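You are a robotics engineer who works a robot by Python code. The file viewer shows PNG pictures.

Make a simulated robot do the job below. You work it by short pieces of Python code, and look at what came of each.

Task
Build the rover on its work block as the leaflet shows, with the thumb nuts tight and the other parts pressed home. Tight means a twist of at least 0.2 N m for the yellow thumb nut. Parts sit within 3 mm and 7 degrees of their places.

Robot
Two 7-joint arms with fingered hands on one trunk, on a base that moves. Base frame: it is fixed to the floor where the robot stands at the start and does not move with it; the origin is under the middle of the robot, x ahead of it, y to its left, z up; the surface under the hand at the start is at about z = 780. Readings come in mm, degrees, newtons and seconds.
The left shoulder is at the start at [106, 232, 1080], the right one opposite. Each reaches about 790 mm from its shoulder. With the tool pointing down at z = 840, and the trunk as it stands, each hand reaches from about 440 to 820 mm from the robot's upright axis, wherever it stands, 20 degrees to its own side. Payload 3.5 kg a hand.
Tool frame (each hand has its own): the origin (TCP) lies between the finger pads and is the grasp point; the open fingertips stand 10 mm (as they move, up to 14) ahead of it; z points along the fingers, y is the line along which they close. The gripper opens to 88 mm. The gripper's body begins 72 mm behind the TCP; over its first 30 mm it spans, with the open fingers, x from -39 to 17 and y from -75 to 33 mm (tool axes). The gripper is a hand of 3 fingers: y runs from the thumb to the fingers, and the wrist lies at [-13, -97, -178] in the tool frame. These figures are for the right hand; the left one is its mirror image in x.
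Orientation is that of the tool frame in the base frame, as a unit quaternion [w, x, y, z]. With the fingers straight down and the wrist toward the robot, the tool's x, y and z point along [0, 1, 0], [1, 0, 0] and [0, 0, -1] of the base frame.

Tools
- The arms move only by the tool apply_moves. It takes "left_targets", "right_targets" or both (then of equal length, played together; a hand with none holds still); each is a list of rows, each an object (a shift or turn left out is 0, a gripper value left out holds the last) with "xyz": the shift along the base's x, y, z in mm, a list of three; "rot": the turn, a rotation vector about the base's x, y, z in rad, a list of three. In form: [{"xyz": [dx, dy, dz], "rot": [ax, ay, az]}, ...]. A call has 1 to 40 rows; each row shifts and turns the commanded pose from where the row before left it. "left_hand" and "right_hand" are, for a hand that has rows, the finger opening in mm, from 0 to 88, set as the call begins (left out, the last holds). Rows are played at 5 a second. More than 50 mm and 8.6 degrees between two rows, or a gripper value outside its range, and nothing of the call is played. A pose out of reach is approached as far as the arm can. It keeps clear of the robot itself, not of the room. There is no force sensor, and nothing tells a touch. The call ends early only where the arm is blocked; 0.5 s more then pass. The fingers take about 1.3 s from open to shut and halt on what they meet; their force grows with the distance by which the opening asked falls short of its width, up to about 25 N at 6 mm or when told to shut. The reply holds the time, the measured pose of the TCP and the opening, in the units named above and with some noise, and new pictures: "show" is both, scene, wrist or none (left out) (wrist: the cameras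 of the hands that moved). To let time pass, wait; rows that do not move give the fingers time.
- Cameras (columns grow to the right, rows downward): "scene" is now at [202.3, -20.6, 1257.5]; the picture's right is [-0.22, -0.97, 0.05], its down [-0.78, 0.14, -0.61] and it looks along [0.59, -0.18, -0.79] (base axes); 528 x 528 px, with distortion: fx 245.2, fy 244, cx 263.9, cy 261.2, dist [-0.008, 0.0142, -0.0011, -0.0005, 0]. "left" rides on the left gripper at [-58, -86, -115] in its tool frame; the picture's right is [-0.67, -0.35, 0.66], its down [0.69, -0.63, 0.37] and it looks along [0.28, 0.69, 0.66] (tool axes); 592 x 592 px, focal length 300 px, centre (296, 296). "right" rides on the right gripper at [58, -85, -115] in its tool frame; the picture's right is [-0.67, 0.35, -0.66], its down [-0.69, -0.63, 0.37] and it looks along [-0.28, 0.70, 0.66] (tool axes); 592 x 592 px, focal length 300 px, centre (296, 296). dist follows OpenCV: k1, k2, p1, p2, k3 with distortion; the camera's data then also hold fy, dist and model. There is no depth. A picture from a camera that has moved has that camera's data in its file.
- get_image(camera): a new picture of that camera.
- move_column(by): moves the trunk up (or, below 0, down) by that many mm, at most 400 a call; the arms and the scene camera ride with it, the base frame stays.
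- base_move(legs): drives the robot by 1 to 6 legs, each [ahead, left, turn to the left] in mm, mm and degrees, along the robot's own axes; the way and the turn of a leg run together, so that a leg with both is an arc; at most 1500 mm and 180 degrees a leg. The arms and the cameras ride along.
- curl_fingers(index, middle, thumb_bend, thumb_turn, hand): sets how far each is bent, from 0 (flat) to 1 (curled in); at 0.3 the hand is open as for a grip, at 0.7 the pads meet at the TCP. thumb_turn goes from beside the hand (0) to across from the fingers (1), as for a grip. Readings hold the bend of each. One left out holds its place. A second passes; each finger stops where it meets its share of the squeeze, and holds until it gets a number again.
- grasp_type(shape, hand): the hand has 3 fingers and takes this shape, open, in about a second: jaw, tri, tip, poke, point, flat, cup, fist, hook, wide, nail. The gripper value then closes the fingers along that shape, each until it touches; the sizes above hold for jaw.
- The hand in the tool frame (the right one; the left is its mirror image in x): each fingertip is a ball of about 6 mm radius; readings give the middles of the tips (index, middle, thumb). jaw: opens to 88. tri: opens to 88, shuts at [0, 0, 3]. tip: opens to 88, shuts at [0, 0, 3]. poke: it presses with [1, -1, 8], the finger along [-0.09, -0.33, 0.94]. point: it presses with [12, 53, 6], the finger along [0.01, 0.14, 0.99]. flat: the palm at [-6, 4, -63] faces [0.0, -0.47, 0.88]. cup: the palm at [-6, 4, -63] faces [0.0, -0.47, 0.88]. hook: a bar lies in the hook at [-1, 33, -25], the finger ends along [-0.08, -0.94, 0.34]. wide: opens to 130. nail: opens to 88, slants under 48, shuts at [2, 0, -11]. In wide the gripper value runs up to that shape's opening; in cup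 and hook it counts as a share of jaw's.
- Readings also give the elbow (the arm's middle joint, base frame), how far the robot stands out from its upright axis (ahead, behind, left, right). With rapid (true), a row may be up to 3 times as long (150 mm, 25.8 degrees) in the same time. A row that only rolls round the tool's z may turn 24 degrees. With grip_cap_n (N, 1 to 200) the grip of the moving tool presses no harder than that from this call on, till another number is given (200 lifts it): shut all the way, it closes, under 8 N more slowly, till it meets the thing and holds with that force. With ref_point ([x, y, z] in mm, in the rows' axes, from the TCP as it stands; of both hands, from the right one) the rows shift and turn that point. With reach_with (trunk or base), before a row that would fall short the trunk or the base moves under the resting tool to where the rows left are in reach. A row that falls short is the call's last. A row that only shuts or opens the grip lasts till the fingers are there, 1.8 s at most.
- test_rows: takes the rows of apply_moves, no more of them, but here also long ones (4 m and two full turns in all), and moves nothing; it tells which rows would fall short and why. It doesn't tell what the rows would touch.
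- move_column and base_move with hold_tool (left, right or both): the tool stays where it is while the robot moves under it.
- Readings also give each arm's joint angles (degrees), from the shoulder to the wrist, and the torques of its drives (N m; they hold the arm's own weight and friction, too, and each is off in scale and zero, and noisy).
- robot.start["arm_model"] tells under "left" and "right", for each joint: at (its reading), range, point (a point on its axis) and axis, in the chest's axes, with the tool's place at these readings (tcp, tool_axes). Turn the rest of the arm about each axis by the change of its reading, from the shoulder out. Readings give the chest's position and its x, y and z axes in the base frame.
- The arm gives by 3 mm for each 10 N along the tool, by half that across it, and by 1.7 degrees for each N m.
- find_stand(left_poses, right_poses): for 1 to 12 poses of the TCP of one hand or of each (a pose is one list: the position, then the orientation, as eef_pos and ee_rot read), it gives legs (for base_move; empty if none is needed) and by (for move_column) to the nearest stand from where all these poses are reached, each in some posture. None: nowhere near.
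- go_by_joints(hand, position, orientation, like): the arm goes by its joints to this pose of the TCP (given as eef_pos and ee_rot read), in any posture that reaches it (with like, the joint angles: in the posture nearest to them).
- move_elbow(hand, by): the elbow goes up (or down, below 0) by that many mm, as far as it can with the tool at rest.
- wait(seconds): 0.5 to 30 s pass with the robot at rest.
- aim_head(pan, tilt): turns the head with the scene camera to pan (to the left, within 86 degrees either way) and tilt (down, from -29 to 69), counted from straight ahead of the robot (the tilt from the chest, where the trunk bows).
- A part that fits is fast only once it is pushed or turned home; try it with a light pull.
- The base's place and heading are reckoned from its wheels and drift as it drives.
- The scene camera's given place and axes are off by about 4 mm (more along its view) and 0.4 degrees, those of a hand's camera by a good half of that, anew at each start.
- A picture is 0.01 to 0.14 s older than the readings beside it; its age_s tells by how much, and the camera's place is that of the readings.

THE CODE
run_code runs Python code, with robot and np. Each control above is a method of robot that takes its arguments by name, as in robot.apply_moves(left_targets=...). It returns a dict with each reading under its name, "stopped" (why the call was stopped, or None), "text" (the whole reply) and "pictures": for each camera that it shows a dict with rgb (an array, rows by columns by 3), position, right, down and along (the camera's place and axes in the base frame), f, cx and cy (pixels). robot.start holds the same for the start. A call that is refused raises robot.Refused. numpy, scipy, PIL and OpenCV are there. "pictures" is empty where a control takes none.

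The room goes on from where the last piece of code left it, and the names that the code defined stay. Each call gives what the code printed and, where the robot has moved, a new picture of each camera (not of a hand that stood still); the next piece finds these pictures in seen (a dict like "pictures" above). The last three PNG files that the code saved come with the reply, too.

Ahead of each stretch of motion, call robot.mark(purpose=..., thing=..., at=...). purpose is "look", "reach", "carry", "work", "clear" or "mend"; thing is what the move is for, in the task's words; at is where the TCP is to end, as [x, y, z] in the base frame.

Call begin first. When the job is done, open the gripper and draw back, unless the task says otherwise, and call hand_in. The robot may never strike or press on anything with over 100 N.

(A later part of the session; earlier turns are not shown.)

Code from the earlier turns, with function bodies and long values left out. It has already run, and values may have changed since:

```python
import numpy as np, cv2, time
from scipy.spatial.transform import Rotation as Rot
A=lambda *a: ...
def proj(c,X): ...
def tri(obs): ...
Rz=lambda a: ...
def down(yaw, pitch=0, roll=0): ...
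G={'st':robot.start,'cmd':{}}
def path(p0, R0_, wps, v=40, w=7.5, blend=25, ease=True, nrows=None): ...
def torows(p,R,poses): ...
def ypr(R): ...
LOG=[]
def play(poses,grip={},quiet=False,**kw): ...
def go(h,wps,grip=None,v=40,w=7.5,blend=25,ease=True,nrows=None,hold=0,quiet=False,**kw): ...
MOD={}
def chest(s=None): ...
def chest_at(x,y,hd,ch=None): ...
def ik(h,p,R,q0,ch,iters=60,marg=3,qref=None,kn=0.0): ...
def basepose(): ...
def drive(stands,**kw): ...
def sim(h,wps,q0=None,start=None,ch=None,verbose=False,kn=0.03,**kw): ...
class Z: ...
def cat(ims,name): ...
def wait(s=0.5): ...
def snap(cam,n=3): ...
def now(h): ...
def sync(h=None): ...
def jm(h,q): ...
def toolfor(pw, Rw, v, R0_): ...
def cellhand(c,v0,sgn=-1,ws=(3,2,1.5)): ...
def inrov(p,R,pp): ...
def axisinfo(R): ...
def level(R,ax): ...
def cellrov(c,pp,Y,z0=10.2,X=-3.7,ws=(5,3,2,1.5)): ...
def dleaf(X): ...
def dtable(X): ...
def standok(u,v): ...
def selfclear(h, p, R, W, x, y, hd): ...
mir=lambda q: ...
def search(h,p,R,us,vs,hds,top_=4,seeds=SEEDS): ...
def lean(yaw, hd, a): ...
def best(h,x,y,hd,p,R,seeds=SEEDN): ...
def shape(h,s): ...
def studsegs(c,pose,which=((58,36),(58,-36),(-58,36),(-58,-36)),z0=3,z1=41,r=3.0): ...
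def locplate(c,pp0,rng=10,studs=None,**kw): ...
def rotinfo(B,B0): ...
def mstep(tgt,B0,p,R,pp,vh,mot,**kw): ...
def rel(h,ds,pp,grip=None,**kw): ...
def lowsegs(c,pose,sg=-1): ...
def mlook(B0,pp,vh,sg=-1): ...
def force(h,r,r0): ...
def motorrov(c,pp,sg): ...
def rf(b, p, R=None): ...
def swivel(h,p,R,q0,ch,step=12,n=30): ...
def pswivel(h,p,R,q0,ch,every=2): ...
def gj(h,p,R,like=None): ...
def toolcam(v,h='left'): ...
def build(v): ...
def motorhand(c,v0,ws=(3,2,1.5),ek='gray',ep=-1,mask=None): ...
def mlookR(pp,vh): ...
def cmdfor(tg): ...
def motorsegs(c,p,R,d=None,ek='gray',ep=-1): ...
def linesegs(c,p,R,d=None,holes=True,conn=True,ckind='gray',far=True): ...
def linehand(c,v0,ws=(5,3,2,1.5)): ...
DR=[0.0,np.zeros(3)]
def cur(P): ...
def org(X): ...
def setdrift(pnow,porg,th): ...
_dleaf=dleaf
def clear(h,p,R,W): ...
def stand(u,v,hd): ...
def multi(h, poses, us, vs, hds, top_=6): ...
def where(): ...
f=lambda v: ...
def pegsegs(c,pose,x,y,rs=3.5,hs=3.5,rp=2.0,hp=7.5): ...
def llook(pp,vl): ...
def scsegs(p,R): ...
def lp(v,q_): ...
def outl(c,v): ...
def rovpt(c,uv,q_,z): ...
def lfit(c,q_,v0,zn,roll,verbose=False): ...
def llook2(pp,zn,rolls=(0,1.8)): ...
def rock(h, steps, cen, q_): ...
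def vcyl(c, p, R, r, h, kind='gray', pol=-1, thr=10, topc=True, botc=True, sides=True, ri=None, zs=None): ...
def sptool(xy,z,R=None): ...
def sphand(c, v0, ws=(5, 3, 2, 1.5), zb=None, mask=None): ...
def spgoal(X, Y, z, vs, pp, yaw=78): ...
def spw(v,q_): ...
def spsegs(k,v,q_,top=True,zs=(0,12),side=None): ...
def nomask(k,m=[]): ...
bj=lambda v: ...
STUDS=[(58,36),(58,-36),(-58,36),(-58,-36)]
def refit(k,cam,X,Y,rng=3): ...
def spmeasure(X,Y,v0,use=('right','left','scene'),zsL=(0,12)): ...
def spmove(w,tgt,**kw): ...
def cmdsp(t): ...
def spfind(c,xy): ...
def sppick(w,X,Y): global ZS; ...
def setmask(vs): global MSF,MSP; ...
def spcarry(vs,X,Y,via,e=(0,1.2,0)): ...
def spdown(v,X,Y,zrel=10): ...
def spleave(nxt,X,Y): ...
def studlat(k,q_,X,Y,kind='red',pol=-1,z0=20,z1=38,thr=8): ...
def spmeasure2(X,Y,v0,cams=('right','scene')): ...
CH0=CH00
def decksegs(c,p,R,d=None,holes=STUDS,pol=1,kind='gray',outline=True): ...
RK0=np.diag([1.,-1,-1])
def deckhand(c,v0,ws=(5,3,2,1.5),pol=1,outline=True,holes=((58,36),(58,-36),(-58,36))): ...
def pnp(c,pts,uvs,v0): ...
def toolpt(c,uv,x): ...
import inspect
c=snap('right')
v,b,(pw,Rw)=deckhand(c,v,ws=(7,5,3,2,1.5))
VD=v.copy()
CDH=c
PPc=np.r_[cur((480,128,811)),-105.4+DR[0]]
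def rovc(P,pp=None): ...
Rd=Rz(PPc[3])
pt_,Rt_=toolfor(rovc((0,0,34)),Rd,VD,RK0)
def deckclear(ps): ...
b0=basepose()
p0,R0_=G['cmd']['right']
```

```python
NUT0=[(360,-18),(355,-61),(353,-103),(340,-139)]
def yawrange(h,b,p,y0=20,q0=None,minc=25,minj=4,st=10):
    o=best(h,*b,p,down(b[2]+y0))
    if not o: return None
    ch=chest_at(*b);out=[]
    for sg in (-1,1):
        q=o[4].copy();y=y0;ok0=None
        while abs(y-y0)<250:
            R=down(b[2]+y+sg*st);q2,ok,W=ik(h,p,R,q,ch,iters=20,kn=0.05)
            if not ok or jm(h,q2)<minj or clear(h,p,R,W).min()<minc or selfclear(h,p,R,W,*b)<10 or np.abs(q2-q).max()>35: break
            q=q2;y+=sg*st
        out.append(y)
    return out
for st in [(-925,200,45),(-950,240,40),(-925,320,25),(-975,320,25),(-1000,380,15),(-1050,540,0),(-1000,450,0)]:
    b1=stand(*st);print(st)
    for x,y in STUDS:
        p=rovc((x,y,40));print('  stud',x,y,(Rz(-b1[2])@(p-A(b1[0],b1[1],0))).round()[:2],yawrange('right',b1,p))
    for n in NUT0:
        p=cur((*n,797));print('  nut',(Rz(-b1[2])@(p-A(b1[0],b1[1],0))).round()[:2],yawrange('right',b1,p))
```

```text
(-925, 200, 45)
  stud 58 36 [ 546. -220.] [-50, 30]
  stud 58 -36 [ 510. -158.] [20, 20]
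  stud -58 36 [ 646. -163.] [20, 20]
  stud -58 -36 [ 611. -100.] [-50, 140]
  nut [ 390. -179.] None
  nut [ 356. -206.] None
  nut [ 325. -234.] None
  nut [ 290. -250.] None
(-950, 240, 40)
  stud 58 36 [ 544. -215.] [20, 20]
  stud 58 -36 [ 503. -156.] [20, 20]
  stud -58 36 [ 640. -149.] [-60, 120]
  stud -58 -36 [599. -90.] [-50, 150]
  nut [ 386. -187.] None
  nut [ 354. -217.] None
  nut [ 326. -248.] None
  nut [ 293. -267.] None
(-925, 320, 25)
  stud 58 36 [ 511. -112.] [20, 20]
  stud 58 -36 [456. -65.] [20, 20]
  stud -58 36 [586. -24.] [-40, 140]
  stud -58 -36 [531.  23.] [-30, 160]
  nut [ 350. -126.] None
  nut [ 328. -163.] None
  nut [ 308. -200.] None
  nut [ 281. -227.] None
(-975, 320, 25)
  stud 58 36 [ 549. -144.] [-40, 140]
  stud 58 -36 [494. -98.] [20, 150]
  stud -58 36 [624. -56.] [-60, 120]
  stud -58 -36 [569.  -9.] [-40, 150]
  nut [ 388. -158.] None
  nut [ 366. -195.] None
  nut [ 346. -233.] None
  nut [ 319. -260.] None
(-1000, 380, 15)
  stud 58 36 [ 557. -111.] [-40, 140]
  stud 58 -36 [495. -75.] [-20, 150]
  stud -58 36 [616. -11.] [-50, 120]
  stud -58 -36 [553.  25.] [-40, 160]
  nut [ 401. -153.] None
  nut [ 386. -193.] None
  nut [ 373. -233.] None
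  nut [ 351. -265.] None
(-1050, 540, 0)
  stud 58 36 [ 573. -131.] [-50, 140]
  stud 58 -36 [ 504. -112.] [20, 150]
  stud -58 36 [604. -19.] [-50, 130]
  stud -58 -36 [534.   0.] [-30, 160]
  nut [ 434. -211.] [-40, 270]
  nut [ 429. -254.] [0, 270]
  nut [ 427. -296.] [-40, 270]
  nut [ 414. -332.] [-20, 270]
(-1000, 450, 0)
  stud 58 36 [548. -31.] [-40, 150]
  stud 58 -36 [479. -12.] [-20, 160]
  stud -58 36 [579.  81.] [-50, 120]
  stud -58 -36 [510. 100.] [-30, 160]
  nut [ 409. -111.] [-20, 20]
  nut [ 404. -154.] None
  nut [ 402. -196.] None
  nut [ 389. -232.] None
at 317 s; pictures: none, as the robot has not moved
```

```python
poses=[(pt_,Rt_),(pt_+A(0,0,30),Rt_)]
def scan(dz):
    global CH0
    old=CH0;CH0=(CH0[0]+A(0,0,dz),CH0[1]);out=[]
    for u in (-1000,-1040,-1080):
        for vv in (380,440,500,560,620):
            for hd in (0,10,20,30):
                s=stand(u,vv,hd);o=[best('right',*s,*P) for P in poses]
                if not all(o): continue
                n=[best('right',*s,cur((*NUT0[i],797)),down(s[2]+70)) for i in (0,3)]
                out.append((round(min(k[1] for k in o)),(u,vv,hd),[int(k[2].min()) for k in o],[None if k is None else round(k[0]) for k in n],o[0][4].astype(int).tolist()))
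    CH0=old;out.sort(key=lambda r:-r[0])
    for r in out[:22]: print(r)
scan(0);print();scan(100)
```

```text
(3, (-1000, 380, 20), [99, 110], [11, 10], [86, 28, -52, 52, 157, -139, -46])
(3, (-1000, 380, 30), [82, 92], [9, 7], [76, 47, -49, 71, 157, -132, -43])

(21, (-1000, 380, 20), [99, 110], [22, 20], [78, 19, -46, 39, 137, -133, -62])
(18, (-1000, 380, 30), [99, 110], [19, 20], [66, 38, -44, 62, 141, -128, -54])
(17, (-1000, 440, 20), [99, 110], [19, 22], [70, 33, -48, 62, 142, -132, -55])
(17, (-1040, 380, 30), [99, 110], [26, 28], [70, 35, -41, 48, 141, -135, -59])
(16, (-1000, 440, 30), [99, 108], [17, 23], [58, 48, -42, 77, 143, -126, -53])
(16, (-1040, 440, 20), [99, 110], [25, 29], [74, 29, -45, 47, 142, -138, -61])
(15, (-1000, 500, 10), [99, 110], [20, 25], [73, 27, -51, 60, 144, -136, -56])
(15, (-1000, 500, 20), [99, 110], [18, 26], [63, 43, -47, 76, 145, -131, -53])
(15, (-1000, 500, 30), [99, 110], [18, 21], [50, 57, -38, 88, 145, -125, -53])
(14, (-1000, 560, 20), [99, 110], [20, 27], [59, 55, -51, 87, 146, -122, -60])
(14, (-1000, 560, 30), [99, 110], [21, 13], [43, 67, -38, 97, 145, -118, -61])
(14, (-1000, 620, 30), [99, 110], [19, 4], [36, 79, -40, 103, 145, -109, -72])
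(14, (-1040, 440, 30), [99, 110], [24, 31], [62, 47, -42, 66, 145, -132, -57])
(14, (-1040, 500, 10), [99, 110], [26, 33], [77, 22, -48, 43, 142, -142, -63])
(13, (-1000, 560, 0), [99, 110], [22, 30], [76, 21, -53, 56, 145, -141, -59])
(13, (-1000, 560, 10), [99, 110], [20, 31], [66, 37, -50, 74, 146, -136, -54])
(13, (-1000, 620, 20), [99, 110], [24, 24], [53, 65, -50, 94, 146, -119, -65])
(12, (-1000, 620, 10), [99, 110], [23, 33], [65, 50, -56, 83, 148, -128, -62])
(12, (-1040, 500, 20), [99, 110], [25, 34], [66, 41, -46, 64, 146, -136, -58])
(12, (-1040, 500, 30), [99, 110], [25, 26], [53, 56, -38, 78, 147, -131, -57])
(12, (-1080, 440, 30), [99, 110], [32, 33], [66, 43, -40, 51, 146, -139, -62])
(11, (-1040, 560, 10), [99, 110], [27, 32], [70, 34, -49, 60, 147, -142, -59])
at 317 s; pictures: none, as the robot has not moved
```

```python
robot.mark(purpose='carry',thing='deck',at=[806,-311,935])
r=robot.move_column(by=110);G['st']=r;LOG.append(r);sync()
print(r['text'])
b0=basepose();cp,cR=chest();CHOLD=CH0
CH0=(Rz(-b0[2])@(cp-A(b0[0],b0[1],0)),Rz(-b0[2])@cR);print(CH0)
c=snap('right');v,b,(pw,Rw)=deckhand(c,VD,ws=(3,2,1.5))
```

```text
t: 318.5
left_eef_pos: [38.6, -211.7, 1205.2]
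left_ee_rot: [-0.002, 0.312, 0.95, 0.0]
left_gripper_width: 65.5
left_shape: tip
left_bend: [0.4, 0.93, 0.39, 1.0]
left_fingertips: [[0.0, 39.1, 2.9], [7.8, -2.7, -40.0], [-1.0, -38.2, 2.5]]
left_joint angles: [87.3, 85.3, -47.0, 113.1, 122.0, -94.6, 61.2]
left_joint torques: [10.38, 3.94, 4.73, -2.48, -0.14, 0.29, 0.18]
left_elbow: [-272.6, -400.0, 1275.0]
right_eef_pos: [807.4, -309.9, 934.7]
right_ee_rot: [0.001, 0.748, 0.664, -0.001]
right_gripper_width: 97.5
right_shape: wide
right_bend: [0.27, 0.28, 0.38, 0.97]
right_fingertips: [[5.1, 55.3, -1.4], [-9.5, 54.1, 0.7], [0.0, -52.7, -0.7]]
right_joint angles: [62.6, 59.9, -50.8, 59.1, 75.6, -106.4, 125.3]
right_joint torques: [16.46, 6.55, 4.66, 1.19, -0.51, -0.28, -0.02]
right_elbow: [646.7, -594.8, 1136.5]
trunk travel left (down, up): [-261.0, 194.0]
robot x, y, heading: [141.8, -733.2, 73.8]
stands out: [651.0, 247.0, 556.0, 588.0]
chest position: [144.9, -727.8, 1183.5]
chest axes: [[0.2792, 0.9545, -0.1051], [-0.9598, 0.2808, 0.0003], [0.0298, 0.1008, 0.9945]]
head pan, tilt: [0.0, 39.9]
(array([   6.05,   -1.47, 1183.5 ]), array([[ 0.99,  0.  ,  0.11],
       [-0.  ,  1.  , -0.  ],
       [-0.11,  0.  ,  0.99]]))
fit [ 2.61  0.75 -6.02  0.11 -6.87 -0.21] n 60 / 96 med 0.1 sd [0.06 0.06 0.07 0.14 0.17 0.06]
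at 318 s; pictures: scene, right, left
```

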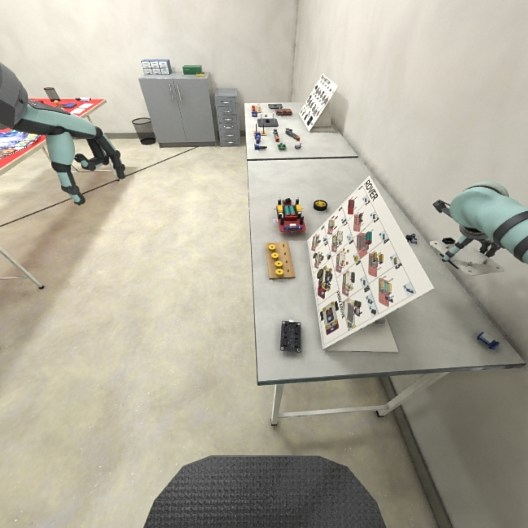

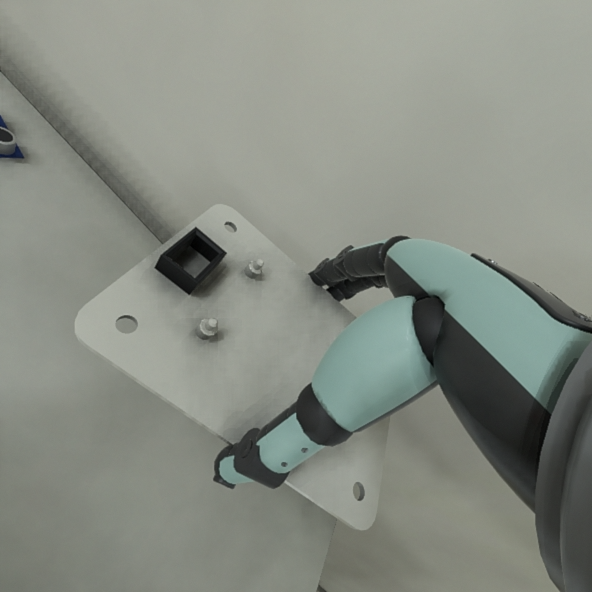

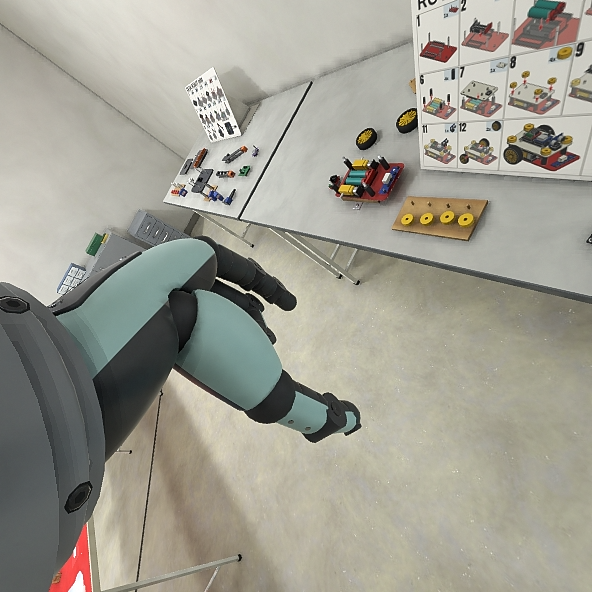

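```python
import cv2
def g_(k): return cv2.cvtColor(np.clip(k['rgb'],0,255).astype('float32'),cv2.COLOR_RGB2GRAY)
def shift(a,b,u,r=14):
    A_=g_(a)[u[1]-r:u[1]+r,u[0]-r:u[0]+r];B_=g_(b)[u[1]-r:u[1]+r,u[0]-r:u[0]+r]
    W=np.eye(2,3,dtype='float32')
    try: cc,W=cv2.findTransformECC(A_,B_,W,cv2.MOTION_TRANSLATION,(3,100,1e-5),None,1)
    except Exception as e: return None
    return W[:,2].round(2),round(cc,2)
for u in [(195,250),(175,262),(208,328),(256,268),(127,323),(357,491)]:
    print(u,shift(CDH,c,u))
print([ (r['t'],r['right_fingertips']) for r in LOG[-4:]])
```

```text
(195, 250) (array([-1.05,  1.26], dtype=float32), 0.97)
(175, 262) (array([-1.32,  1.28], dtype=float32), 0.94)
(208, 328) (array([-1.62, -0.22], dtype=float32), 0.93)
(256, 268) (array([-1.03,  0.26], dtype=float32), 0.93)
(127, 323) (array([-0.7 ,  0.63], dtype=float32), 0.96)
(357, 491) (array([ 1.65, -0.26], dtype=float32), 0.94)
[(314.1, [[5.6, 54.6, -1.0], [-10.3, 54.0, 1.9], [-0.6, -54.2, -0.5]]), (315.1, [[6.0, 55.2, -0.8], [-9.5, 54.1, 0.7], [0.0, -52.7, -0.7]]), (316.6, [[6.0, 55.2, -0.8], [-9.5, 54.1, 0.7], [0.0, -52.7, -0.7]]), (318.5, [[5.1, 55.3, -1.4], [-9.5, 54.1, 0.7], [0.0, -52.7, -0.7]])]
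at 318 s; pictures: none, as the robot has not moved
```

```python
CDH2=c
w1=[(A(792,-335,1050),down(-3)),(A(760,-365,1092),down(5))]
q1=sim('right',w1,blend=40);print('deck',deckclear(path(*G['cmd']['right'],w1,blend=40)))
robot.mark(purpose='carry',thing='deck',at=[760,-365,1092])
r=go('right',w1,v=25,blend=40)
print(r['right_fingertips'])
c=snap('right');v,b,(pw,Rw)=deckhand(c,v,ws=(3,2,1.5))
for u in [(195,250),(175,262),(208,328),(256,268),(127,323),(357,491)]:
    print(u,shift(CDH2,c,u))
```

```text
sim right rows 7 ok True clear leaf/wall/table [ 64.  75. 212.] jointmargin 40 q [  70.   82.  -50.   90.  101. -124.  131.] elbow [ 679. -669. 1221.]
deck 100
t=320.8 right p=[ 759.1 -365.7 1095.1] ypr=[ 5.1  0.2 -0.1] err=[-0.9 -0.7  3.1] rerr=[-0.1 -0.2  0.1] w=98.1 q=[66, 81, -44, 90, 101, -128, 132] stop=None
[[4.9, 54.3, -0.2], [-8.6, 52.2, 1.2], [-1.1, -52.9, -0.7]]
fit [  2.2    1.03  -6.53  -3.49 -10.99  -0.89] n 38 / 96 med 0.12 sd [0.09 0.09 0.12 0.47 0.32 0.06]
(195, 250) (array([-3.71,  5.5 ], dtype=float32), 0.89)
(175, 262) (array([-0.44,  3.33], dtype=float32), 0.9)
(208, 328) (array([-2.46,  3.82], dtype=float32), 0.86)
(256, 268) (array([-3.21,  2.6 ], dtype=float32), 0.92)
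(127, 323) (array([-1.37,  7.23], dtype=float32), 0.86)
(357, 491) (array([ 6.68, -0.21], dtype=float32), 0.86)
at 321 s; pictures: scene, right
```

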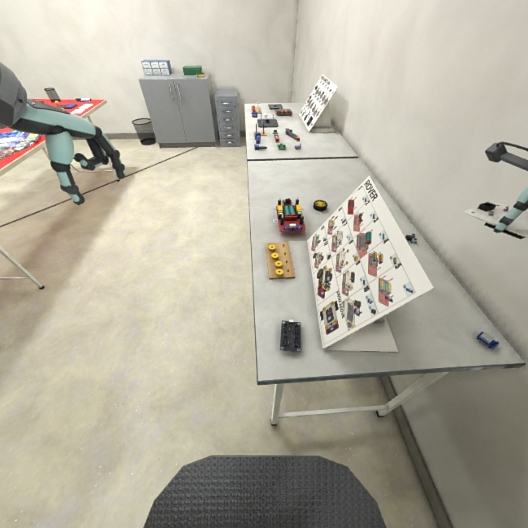

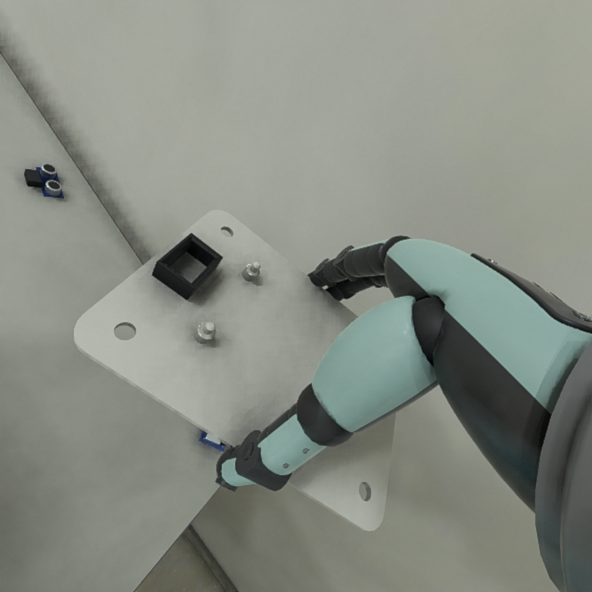

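```python
CDH3=c
print(c['st']['t'],c['st']['right_fingertips'])
c1=snap('right');print(c1['st']['t'],c1['st']['right_fingertips'])
U=[(190,255),(175,265),(205,332),(252,271),(125,331),(364,491)]
print([shift(CDH3,c1,u) for u in U])
r=wait(1.0)
c2=snap('right');print(c2['st']['t'],c2['st']['right_fingertips'])
print([shift(c1,c2,u) for u in U])
cat([Z(c2,(270,220,390,340),7,1.8).im,Z(c2,(190,390,310,510),7,1.8).im],'a.png')
```

```text
320.8 [[4.9, 54.3, -0.2], [-8.6, 52.2, 1.2], [-1.1, -52.9, -0.7]]
320.8 [[4.9, 54.3, -0.2], [-8.6, 52.2, 1.2], [-1.1, -52.9, -0.7]]
[(array([-0.  , -0.01], dtype=float32), 1.0), (array([-0.02,  0.  ], dtype=float32), 1.0), (array([-0.  , -0.01], dtype=float32), 1.0), (array([ 0., -0.], dtype=float32), 1.0), (array([ 0.01, -0.  ], dtype=float32), 1.0), (array([ 0., -0.], dtype=float32), 1.0)]
321.8 [[5.7, 54.4, -1.4], [-9.7, 53.3, 1.0], [0.8, -52.4, -1.2]]
[(array([ 0.76, -3.54], dtype=float32), 0.96), (array([ 1.1 , -4.16], dtype=float32), 0.95), (array([ 0.46, -3.15], dtype=float32), 0.87), (array([ 0.98, -1.74], dtype=float32), 0.94), (array([-0.45, -5.39], dtype=float32), 0.76), (array([-3.45,  0.7 ], dtype=float32), 0.77)]
at 322 s; pictures: scene, a.png
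```

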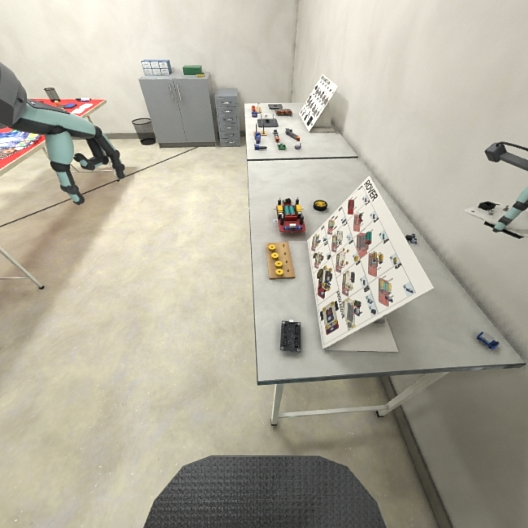

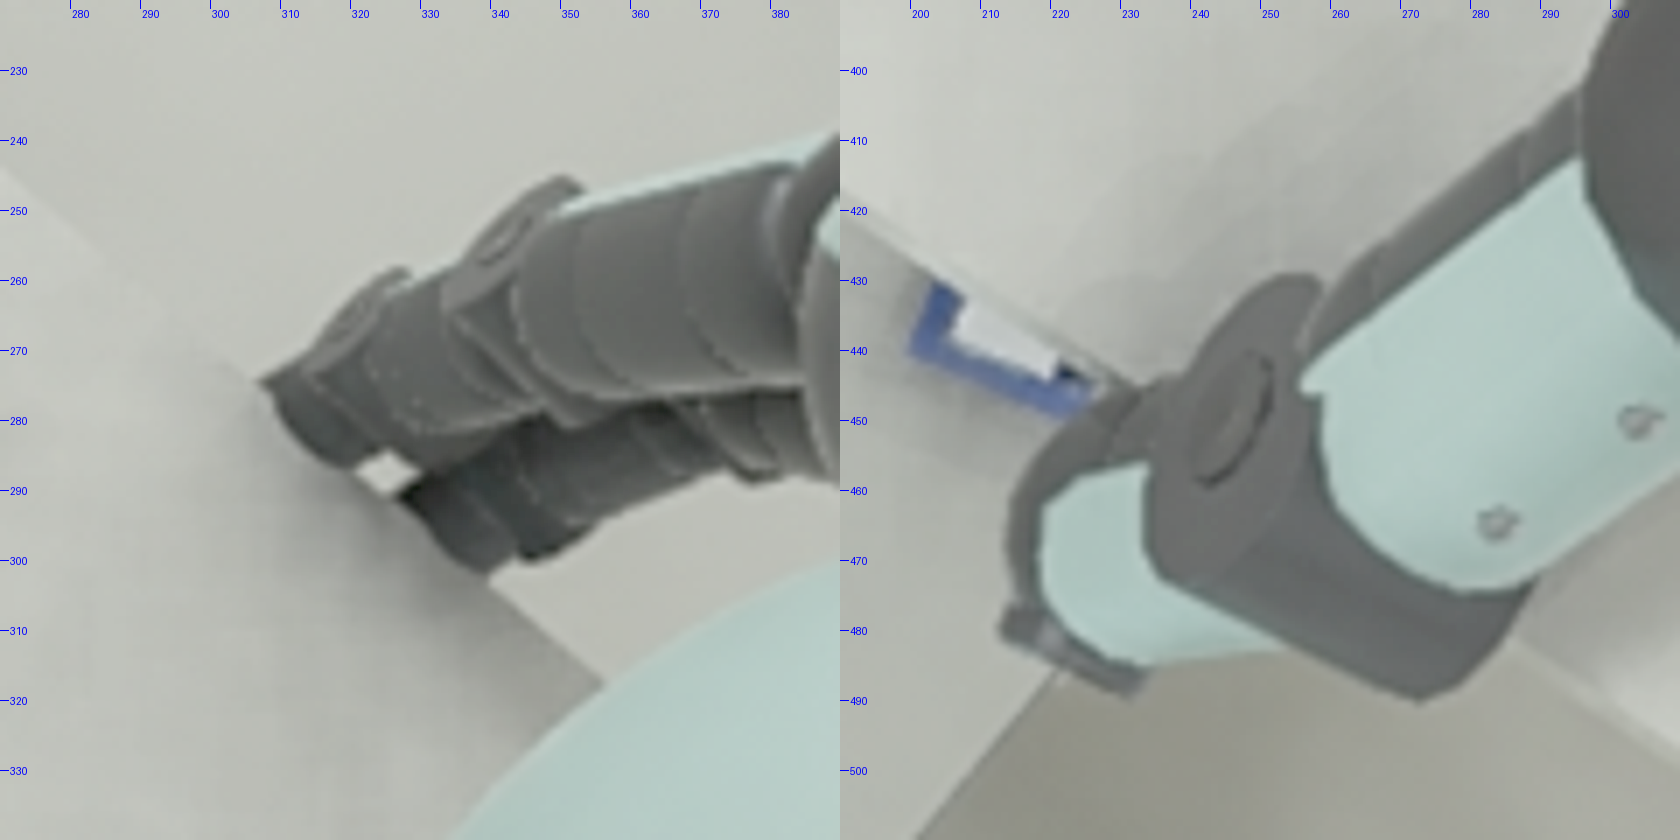

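```python
c=c2
for t0 in (-6,-8):
    v,b,(pw,Rw)=deckhand(c,A(2.5,0.6,-6.2,0,t0,-0.3),ws=(3,2,1.5))
VD=A(2.5,0.6,-6.2,0,-7.5,-0.4)
pt_,Rt_=toolfor(rovc((0,0,34)),Rd,VD,RK0)
poses=[(pt_,Rt_),(pt_+A(0,0,30),Rt_)]
b0=basepose();cp,cR=chest();CH0=(Rz(-b0[2])@(cp-A(b0[0],b0[1],0)),Rz(-b0[2])@cR);print(CH0)
out=[]
for u in (-925,-950,-975,-1000):
    for vv in (380,440,500,560,620):
        for hd in (0,10,20,30):
            s=stand(u,vv,hd);o=[best('right',*s,*P) for P in poses]
            if not all(o): continue
            n=[best('right',*s,cur((*NUT0[i],797)),down(s[2]+70)) for i in (0,3)]
            f=[best('right',*s,rovc((-58,36,40)),down(s[2]+y)) for y in (-20,100)]
            out.append((round(min(k[1] for k in o)),(u,vv,hd),[int(k[2].min()) for k in o],[None if k is None else round(k[0]) for k in n+f],o[0][4].astype(int).tolist()))
out.sort(key=lambda r:-r[0])
for r in out[:40]: print(r)
```

```text
fit [ 2.87  0.37 -6.08  0.64 -8.51 -0.2 ] n 64 / 96 med 0.08 sd [0.07 0.06 0.07 0.15 0.18 0.06]
fit [ 2.87  0.38 -6.08  0.64 -8.51 -0.2 ] n 64 / 96 med 0.08 sd [0.07 0.06 0.07 0.15 0.18 0.06]
(array([   6.21,    0.14, 1183.8 ]), array([[ 0.99,  0.  ,  0.1 ],
       [-0.  ,  1.  , -0.  ],
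       [-0.1 ,  0.  ,  0.99]]))
(24, (-925, 380, 30), [100, 106], [18, 15, 40, 40], [60, 28, -47, 59, 136, -124, -53])
(23, (-950, 380, 30), [102, 114], [21, 19, 40, 40], [62, 27, -46, 51, 136, -127, -56])
(23, (-975, 380, 30), [102, 114], [25, 23, 40, 40], [65, 25, -44, 41, 135, -131, -61])
(22, (-925, 440, 20), [102, 114], [17, 17, 40, 40], [62, 24, -51, 61, 137, -127, -54])
(22, (-925, 440, 30), [87, 94], [14, 17, 35, 40], [52, 39, -46, 76, 137, -123, -49])
(21, (-925, 500, 30), [83, 91], [13, 20, 25, 40], [44, 47, -43, 89, 138, -122, -48])
(21, (-925, 560, 30), [87, 99], [15, 12, 16, 40], [37, 58, -43, 99, 139, -116, -53])
(21, (-925, 620, 30), [102, 112], [18, 6, 9, 37], [36, 72, -51, 107, 139, -102, -66])
(21, (-950, 440, 20), [102, 114], [21, 21, 40, 40], [64, 23, -49, 53, 137, -131, -57])
(21, (-950, 440, 30), [101, 108], [18, 21, 38, 40], [53, 38, -45, 70, 139, -126, -52])
(21, (-975, 440, 20), [102, 114], [25, 25, 40, 40], [66, 20, -47, 42, 136, -134, -62])
(20, (-925, 500, 10), [102, 114], [17, 21, 36, 40], [63, 20, -54, 61, 139, -132, -55])
(20, (-925, 500, 20), [97, 104], [15, 20, 35, 40], [54, 35, -50, 77, 139, -127, -50])
(20, (-975, 500, 10), [102, 114], [25, 29, 40, 40], [68, 15, -49, 41, 137, -138, -64])
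(19, (-925, 560, 20), [97, 105], [15, 25, 26, 40], [51, 47, -53, 89, 140, -120, -54])
(19, (-925, 620, 20), [102, 114], [18, 17, 17, 40], [48, 58, -56, 98, 140, -113, -61])
(19, (-950, 500, 10), [102, 114], [21, 25, 40, 40], [65, 18, -52, 52, 139, -135, -59])
(19, (-950, 500, 20), [102, 114], [19, 24, 39, 40], [56, 34, -49, 70, 140, -130, -53])
(19, (-950, 500, 30), [96, 103], [17, 24, 27, 40], [45, 47, -42, 84, 140, -125, -51])
(19, (-950, 560, 30), [99, 109], [19, 18, 20, 38], [39, 58, -43, 94, 141, -119, -56])
(19, (-950, 620, 30), [102, 114], [22, 7, 13, 35], [35, 70, -48, 101, 141, -108, -66])
(19, (-975, 440, 30), [102, 114], [22, 25, 40, 40], [55, 37, -44, 63, 140, -130, -55])
(18, (-925, 560, 10), [102, 114], [17, 26, 35, 40], [57, 31, -53, 76, 141, -133, -51])
(18, (-975, 500, 20), [102, 114], [23, 29, 40, 40], [58, 32, -47, 63, 141, -134, -56])
(18, (-975, 500, 30), [102, 114], [21, 28, 31, 38], [47, 47, -41, 77, 142, -129, -53])
(18, (-1000, 440, 30), [102, 114], [26, 30, 40, 40], [57, 36, -43, 55, 140, -133, -58])
(17, (-925, 560, 0), [102, 114], [20, 26, 30, 40], [65, 16, -56, 59, 141, -137, -57])
(17, (-925, 620, 10), [102, 114], [19, 28, 26, 40], [56, 44, -60, 86, 142, -123, -59])
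(17, (-950, 560, 0), [102, 114], [24, 31, 36, 40], [68, 13, -54, 50, 140, -140, -61])
(17, (-950, 560, 20), [102, 114], [19, 29, 28, 40], [49, 43, -46, 82, 142, -131, -51])
(17, (-950, 620, 20), [102, 114], [22, 21, 21, 40], [46, 55, -51, 92, 142, -121, -60])
(17, (-975, 560, 30), [102, 114], [23, 18, 23, 36], [41, 58, -44, 88, 143, -121, -59])
(17, (-975, 620, 30), [102, 114], [26, 13, 16, 33], [32, 66, -39, 95, 143, -120, -63])
(17, (-1000, 500, 20), [102, 114], [27, 33, 40, 40], [60, 30, -46, 54, 141, -137, -59])
(16, (-950, 560, 10), [102, 114], [21, 30, 40, 40], [59, 29, -51, 68, 142, -136, -54])
(16, (-975, 560, 10), [102, 114], [25, 34, 40, 40], [61, 27, -50, 60, 142, -139, -58])
(16, (-975, 560, 20), [102, 114], [23, 29, 32, 40], [51, 42, -45, 76, 143, -134, -54])
(16, (-1000, 500, 30), [102, 114], [25, 26, 35, 37], [49, 46, -41, 70, 143, -132, -56])
(15, (-925, 620, 0), [102, 114], [21, 33, 31, 40], [60, 27, -55, 73, 144, -139, -54])
(15, (-950, 620, 10), [102, 114], [23, 33, 29, 40], [58, 42, -59, 80, 144, -126, -61])
at 322 s; pictures: none, as the robot has not moved
```

```python
sync('right') if False else None
b0=basepose();pT,RT=rf(b0,(480,-270,1095),down(35))
w1=[(pT,RT)]
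q1=sim('right',w1,v=32,w=7);print('deck',deckclear(path(*G['cmd']['right'],w1)))
b1=stand(-970,520,10);s0=rf(b1,(480,-270,1095),down(35))
w2=[(pt_+A(-10,-20,170),down(b1[2]+115)),(pt_+A(0,0,45),Rt_),(pt_,Rt_)]
print((Rz(-b1[2])@(pt_-A(b1[0],b1[1],0))).round());sim('right',w2,q0=q1,start=s0,ch=chest_at(*b1),blend=50);print('   deck',deckclear(path(*s0,w2,blend=50)))
robot.mark(purpose='carry',thing='deck',at=[float(x) for x in pT])
r=go('right',w1,v=32,w=7)
print(r['right_fingertips'])
c=snap('right');v,b,(pw,Rw)=deckhand(c,VD,ws=(7,5,3,2,1.5))
```

```text
sim right rows 17 ok True clear leaf/wall/table [ 56. 100. 357.] jointmargin 30 q [ 58.  83. -34. 113. 114. -79.  32.] elbow [ 684. -693. 1205.]
deck 40
[ 471. -107.  839.]
sim right rows 19 ok True clear leaf/wall/table [103. 359. 102.] jointmargin 14 q [  69.   23.  -61.   51.  144. -129.  -66.] elbow [ 415.  -18. 1073.]
   deck 79
t=325.6 right p=[ 534.4 -349.2 1096.5] ypr=[108.8  -0.   -0.1] err=[-0.6 -1.6  1.5] rerr=[ 0.  -0.1  0. ] w=97.5 q=[50, 75, -19, 114, 114, -92, 38] stop=None
[[5.7, 54.4, -1.4], [-9.3, 53.5, 1.2], [-1.4, -54.5, -1.7]]
fit [  2.43   0.14  -5.43   0.11 -11.    -0.95] n 69 / 96 med 0.13 sd [0.06 0.05 0.07 0.13 0.17 0.05]
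at 326 s; pictures: scene, right
```

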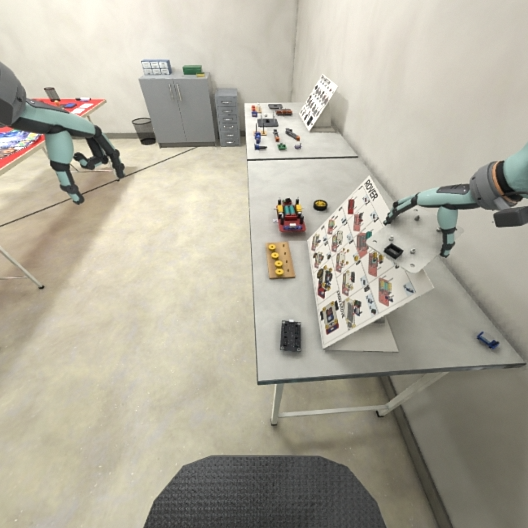

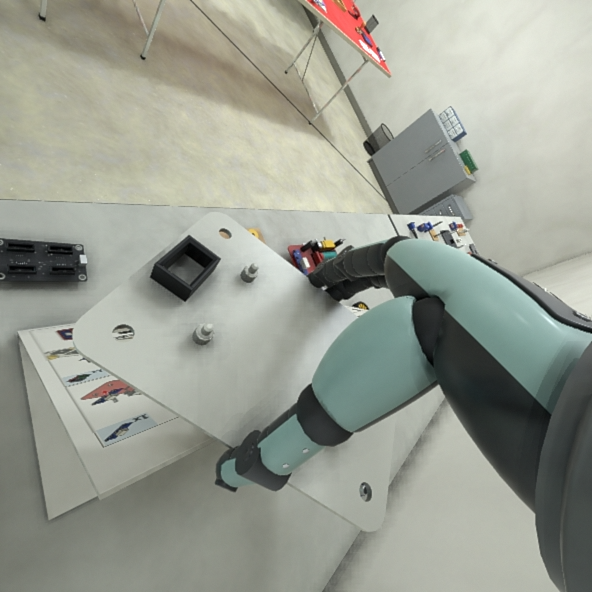

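```python
b1=stand(-970,520,10)
robot.mark(purpose='carry',thing='deck',at=[float(x) for x in rf(b1,(480,-270,1095))])
r=drive([stand(-985,-215,35),b1])
print(r['right_fingertips']);where()
c=snap('right');v,b,(pw,Rw)=deckhand(c,v,ws=(7,5,3,2,1.5))
s=snap('scene')
```

```text
base [ 25.6 184.4  15.1] t 331.9 stop None out [541.0, 260.0, 556.0, 577.0]
[[5.7, 54.4, -1.4], [-9.3, 53.5, 1.2], [-0.4, -54.4, -0.8]]
table-frame stand [-973.  534.] 12.2
fit [  2.53   0.07  -5.29   0.42 -12.54  -0.77] n 59 / 96 med 0.1 sd [0.07 0.05 0.07 0.12 0.17 0.06]
at 332 s; pictures: scene, right, left
```

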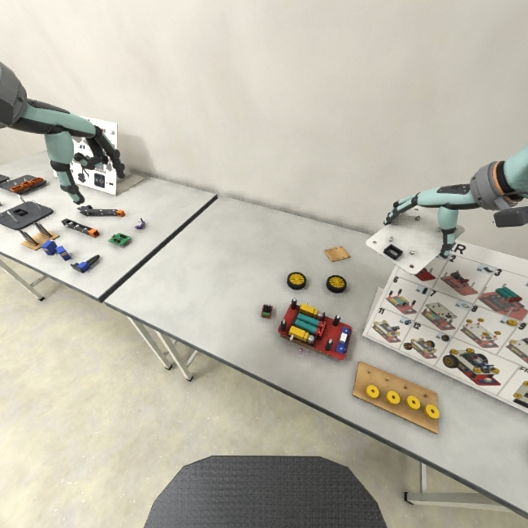

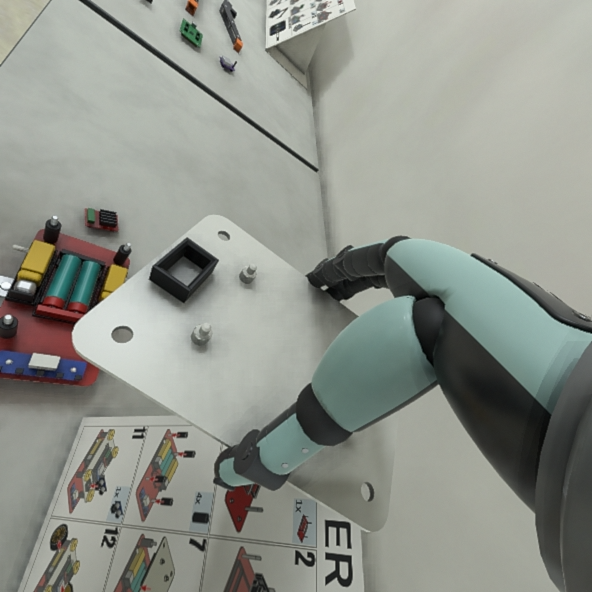

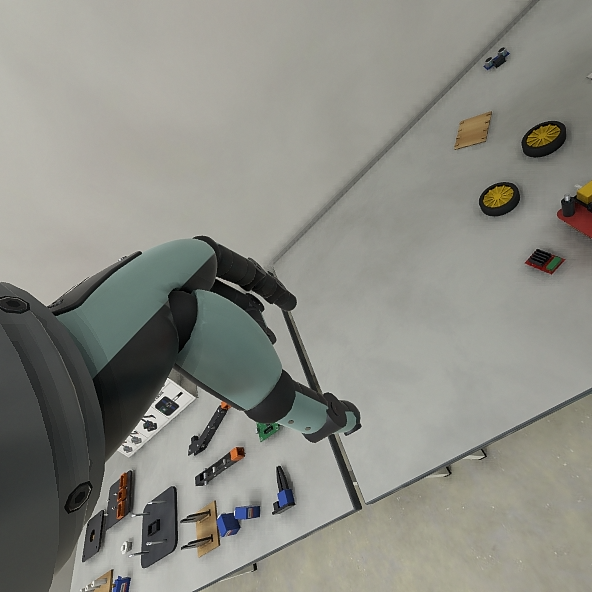

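```python
s=snap('scene',5);c=snap('right',5)
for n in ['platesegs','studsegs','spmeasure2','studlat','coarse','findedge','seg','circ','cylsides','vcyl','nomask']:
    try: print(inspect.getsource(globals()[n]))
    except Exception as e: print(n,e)
z1=Z(s,(265,285,365,375),9,1.2);z2=Z(c,(0,200,150,400),4,1.2)
cat([z1.im,z2.im],'a.png')
print(proj(s,np.array([rovc((x,y,44)) for x,y in STUDS])),proj(c,np.array([rovc((x,y,44)) for x,y in STUDS])))
```

```text
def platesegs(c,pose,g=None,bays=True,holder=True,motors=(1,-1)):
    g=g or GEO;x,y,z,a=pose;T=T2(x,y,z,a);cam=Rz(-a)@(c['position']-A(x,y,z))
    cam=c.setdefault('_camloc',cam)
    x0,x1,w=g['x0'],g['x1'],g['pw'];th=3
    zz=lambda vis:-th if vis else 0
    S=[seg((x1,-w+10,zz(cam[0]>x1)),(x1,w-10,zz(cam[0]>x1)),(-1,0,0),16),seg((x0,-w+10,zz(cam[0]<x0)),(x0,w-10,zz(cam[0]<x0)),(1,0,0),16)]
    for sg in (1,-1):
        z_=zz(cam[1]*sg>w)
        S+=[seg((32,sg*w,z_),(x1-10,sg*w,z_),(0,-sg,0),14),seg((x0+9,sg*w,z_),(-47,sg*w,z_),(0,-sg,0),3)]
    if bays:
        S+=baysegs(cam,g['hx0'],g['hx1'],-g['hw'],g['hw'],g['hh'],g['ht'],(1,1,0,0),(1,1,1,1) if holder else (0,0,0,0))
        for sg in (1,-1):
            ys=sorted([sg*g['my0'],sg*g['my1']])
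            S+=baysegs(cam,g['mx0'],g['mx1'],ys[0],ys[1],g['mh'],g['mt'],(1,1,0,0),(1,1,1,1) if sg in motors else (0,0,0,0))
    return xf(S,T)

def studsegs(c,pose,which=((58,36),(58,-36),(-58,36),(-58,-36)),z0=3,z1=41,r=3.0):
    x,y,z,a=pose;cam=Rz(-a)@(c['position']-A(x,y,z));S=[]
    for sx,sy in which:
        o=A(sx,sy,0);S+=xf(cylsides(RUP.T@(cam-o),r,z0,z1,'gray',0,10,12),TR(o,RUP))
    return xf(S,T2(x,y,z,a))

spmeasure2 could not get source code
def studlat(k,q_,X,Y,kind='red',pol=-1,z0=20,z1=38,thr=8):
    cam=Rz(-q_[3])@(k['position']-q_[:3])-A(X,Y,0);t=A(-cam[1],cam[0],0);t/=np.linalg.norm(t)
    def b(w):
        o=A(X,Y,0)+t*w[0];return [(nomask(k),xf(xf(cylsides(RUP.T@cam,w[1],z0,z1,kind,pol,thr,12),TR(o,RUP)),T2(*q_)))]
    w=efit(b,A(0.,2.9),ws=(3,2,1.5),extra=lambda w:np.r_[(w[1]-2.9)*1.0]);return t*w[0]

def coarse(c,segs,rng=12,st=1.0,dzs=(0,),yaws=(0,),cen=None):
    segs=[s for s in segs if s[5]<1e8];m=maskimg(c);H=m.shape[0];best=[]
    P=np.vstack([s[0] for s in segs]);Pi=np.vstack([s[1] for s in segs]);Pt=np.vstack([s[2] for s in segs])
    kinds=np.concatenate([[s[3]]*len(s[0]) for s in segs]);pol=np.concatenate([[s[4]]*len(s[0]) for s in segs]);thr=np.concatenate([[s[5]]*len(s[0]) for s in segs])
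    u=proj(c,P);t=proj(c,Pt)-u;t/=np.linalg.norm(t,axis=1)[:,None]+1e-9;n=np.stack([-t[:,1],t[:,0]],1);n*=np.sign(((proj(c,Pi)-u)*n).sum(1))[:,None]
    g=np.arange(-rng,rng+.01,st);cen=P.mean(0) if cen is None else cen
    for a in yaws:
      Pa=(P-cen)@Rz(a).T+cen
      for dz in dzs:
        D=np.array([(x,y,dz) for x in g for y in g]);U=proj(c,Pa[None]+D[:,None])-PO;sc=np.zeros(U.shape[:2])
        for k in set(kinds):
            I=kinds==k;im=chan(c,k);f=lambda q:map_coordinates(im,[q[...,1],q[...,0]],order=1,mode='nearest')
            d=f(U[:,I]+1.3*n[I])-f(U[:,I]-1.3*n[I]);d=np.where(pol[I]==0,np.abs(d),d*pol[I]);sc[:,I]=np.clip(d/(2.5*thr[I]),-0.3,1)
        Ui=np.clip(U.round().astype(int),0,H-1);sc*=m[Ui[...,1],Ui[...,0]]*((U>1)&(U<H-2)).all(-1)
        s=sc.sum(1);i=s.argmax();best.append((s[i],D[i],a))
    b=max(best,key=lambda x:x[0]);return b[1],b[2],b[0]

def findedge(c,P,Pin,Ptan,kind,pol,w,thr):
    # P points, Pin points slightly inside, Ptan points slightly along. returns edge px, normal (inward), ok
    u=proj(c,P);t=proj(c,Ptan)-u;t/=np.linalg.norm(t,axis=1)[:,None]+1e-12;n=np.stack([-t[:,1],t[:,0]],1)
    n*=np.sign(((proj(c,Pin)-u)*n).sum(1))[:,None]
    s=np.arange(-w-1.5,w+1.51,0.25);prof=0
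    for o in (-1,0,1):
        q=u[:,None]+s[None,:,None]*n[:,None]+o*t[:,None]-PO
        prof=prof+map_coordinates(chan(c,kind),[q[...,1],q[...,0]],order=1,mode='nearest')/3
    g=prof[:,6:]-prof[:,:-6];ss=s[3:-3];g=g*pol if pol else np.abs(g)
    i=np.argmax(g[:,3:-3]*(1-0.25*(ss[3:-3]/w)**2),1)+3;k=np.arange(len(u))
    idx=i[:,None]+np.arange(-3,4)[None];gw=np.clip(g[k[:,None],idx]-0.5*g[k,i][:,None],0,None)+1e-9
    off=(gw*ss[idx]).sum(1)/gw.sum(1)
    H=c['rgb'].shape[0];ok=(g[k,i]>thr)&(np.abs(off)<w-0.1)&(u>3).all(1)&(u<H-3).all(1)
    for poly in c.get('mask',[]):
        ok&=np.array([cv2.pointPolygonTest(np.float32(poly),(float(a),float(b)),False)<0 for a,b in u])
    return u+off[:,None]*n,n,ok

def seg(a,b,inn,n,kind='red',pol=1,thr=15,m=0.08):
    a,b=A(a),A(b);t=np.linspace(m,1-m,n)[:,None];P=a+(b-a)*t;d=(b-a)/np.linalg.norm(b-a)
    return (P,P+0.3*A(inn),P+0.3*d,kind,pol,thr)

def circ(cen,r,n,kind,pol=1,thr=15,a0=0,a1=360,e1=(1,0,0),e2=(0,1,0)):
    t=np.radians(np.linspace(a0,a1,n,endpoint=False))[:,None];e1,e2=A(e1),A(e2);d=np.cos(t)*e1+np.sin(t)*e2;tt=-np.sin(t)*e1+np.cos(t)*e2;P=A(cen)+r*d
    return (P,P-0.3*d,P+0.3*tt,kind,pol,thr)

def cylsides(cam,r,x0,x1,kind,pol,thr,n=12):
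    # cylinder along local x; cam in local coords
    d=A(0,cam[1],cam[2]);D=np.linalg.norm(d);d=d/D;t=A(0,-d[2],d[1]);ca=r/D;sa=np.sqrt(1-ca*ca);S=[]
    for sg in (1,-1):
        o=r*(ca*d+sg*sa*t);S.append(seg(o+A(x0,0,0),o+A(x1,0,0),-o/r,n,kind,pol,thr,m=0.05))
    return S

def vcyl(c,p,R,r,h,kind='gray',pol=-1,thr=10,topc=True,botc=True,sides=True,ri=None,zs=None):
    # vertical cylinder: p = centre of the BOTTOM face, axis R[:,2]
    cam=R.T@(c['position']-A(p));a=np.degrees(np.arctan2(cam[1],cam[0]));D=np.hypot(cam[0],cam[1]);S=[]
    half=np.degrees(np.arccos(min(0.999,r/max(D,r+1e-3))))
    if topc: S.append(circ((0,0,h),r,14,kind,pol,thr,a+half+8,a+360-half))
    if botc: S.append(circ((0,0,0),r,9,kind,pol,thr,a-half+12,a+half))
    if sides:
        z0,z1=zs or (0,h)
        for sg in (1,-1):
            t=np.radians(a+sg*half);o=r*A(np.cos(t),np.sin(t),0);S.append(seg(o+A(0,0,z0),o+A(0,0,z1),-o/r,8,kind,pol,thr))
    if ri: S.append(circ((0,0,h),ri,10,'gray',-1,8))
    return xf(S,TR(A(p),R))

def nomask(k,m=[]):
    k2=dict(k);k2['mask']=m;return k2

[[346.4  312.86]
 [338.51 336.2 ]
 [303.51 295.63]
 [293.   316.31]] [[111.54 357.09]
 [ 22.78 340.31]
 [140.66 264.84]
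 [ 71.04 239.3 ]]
at 332 s; pictures: a.png
```

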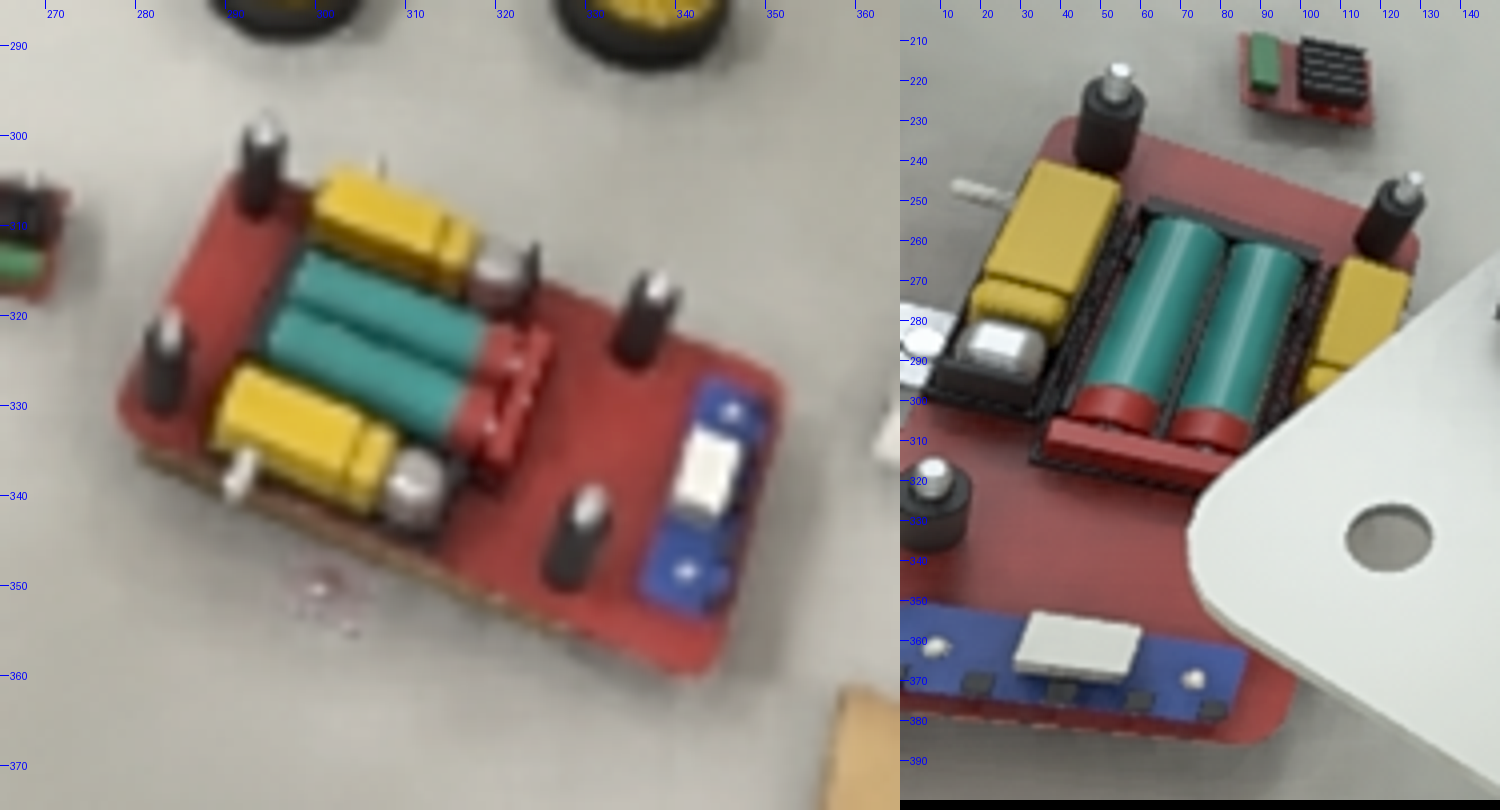

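```python
us={(58,36):(337.5,316.3),(58,-36):(330.3,339.5),(-58,36):(294,298.7),(-58,-36):(283.5,320.2)}
ur={(58,-36):(8,317.5),(-58,36):(128.3,244.3),(-58,-36):(54.8,217.3)}
for k in ur: print(k,tri([(s,us[k]),(c,ur[k])]))
from scipy.optimize import least_squares
for cam,U in ((s,us),(c,ur)):
    f=lambda w:np.concatenate([proj(cam,rovc((*k,44),w))-A(u) for k,u in U.items()])
    o=least_squares(f,PPc);print(o.x,np.abs(o.fun).max())
    o2=least_squares(lambda w:np.r_[f(w),(w[2]-811)*10],PPc);print(o2.x,np.abs(o2.fun).max())
print(PPc)
```

```text
(58, -36) (array([446.61, 139.23, 856.12]), [0.6, 1.8])
(-58, 36) (array([539.41, 241.35, 855.6 ]), [0.5, 1.1])
(-58, -36) (array([467.98, 254.59, 856.18]), [0.4, 1.0])
[ 489.47  189.74  814.53 -100.99] 0.7082801849234102
[ 491.64  189.52  811.   -100.98] 0.6653894931247919
[ 493.43  189.56  815.68 -100.48] 0.09015377878668573
[ 493.55  191.72  811.   -100.62] 0.8795387420047689
[ 507.42  168.98  811.   -102.5 ]
at 332 s; pictures: none, as the robot has not moved
```

```python
PPc=A(493,190.5,812,-100.7);setdrift(PPc,(480,128,811),PPc[3]+105.4);where()
VD=A(2.5,0.1,-5.3,0.3,-13,-0.8);Rd=Rz(PPc[3])
pt_,Rt_=toolfor(rovc((0,0,69)),Rd,VD,RK0);print(pt_,ypr(Rt_))
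pn,Rn=now('right')
mid=Rot.from_matrix(Rt_@Rn.T).as_rotvec();print(np.degrees(mid))
Rm=Rot.from_rotvec(mid*0.72).as_matrix()@Rn
w2=[(pt_+A(5,-25,120),Rm),(pt_,Rt_)]
sim('right',w2+[(pt_-A(0,0,35),Rt_)],blend=50);print('deck',deckclear(path(*G['cmd']['right'],w2,blend=50)))
ps=path(*G['cmd']['right'],w2,v=32,w=7.8,blend=50)
t=robot.test_rows(right_targets=torows(*G['cmd']['right'],ps));print(t['text'])
```

```text
drift 4.7 [25.1 23.6  0. ]
table-frame stand [-957.  531.] 10.4
[493.33 191.7  875.27] [168.47   0.21  13.  ]
[ -4.87  14.85 117.72]
sim right rows 19 ok True clear leaf/wall/table [114. 349. 102.] jointmargin 10 q [  69.   24.  -64.   52.  147. -132.  -60.] elbow [ 419.    9. 1074.]
deck 89
every row is in reach
right fingertips at the last pose, as now bent (base frame): [[439.0, 195.0, 879.0], [443.0, 208.0, 873.0], [546.0, 179.0, 876.0]]
at 332 s; pictures: scene
```

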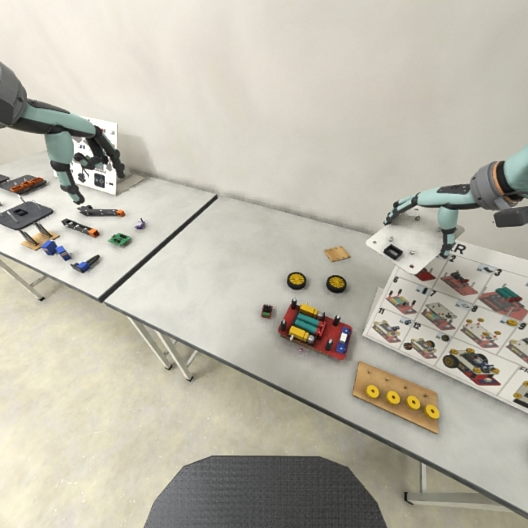

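```python
robot.mark(purpose='carry',thing='deck',at=[float(x) for x in pt_])
r=play({'right':ps})
print(r['right_fingertips'])
c=snap('right',5);v,b,(pw,Rw)=deckhand(c,VD,ws=(7,5,3,2,1.5));print(pw,Rot.from_matrix(Rw).as_euler('ZYX',degrees=True))
s=snap('scene',5)
Z(c,(40,180,440,580),3,1.1).save('a.png');Z(s,(255,260,385,390),7,1.1).save('b.png')
```

```text
t=336.4 right p=[492.9 192.1 875.7] ypr=[168.3   0.5  12.9] err=[-0.4  0.4  0.5] rerr=[ 0.1  0.3 -0.1] w=97.8 q=[68, 25, -55, 59, 152, -144, -45] stop=None
[[6.1, 52.5, 0.0], [-9.3, 53.5, 1.2], [-0.4, -54.4, -0.8]]
fit [  1.95  -0.99  -5.01   0.47 -17.41  -0.82] n 65 / 96 med 0.2 sd [0.09 0.06 0.07 0.18 0.21 0.05]
[493.81 191.15 881.05] [-100.83    4.47   -0.14]
at 336 s; pictures: scene, right, a.png, b.png
```

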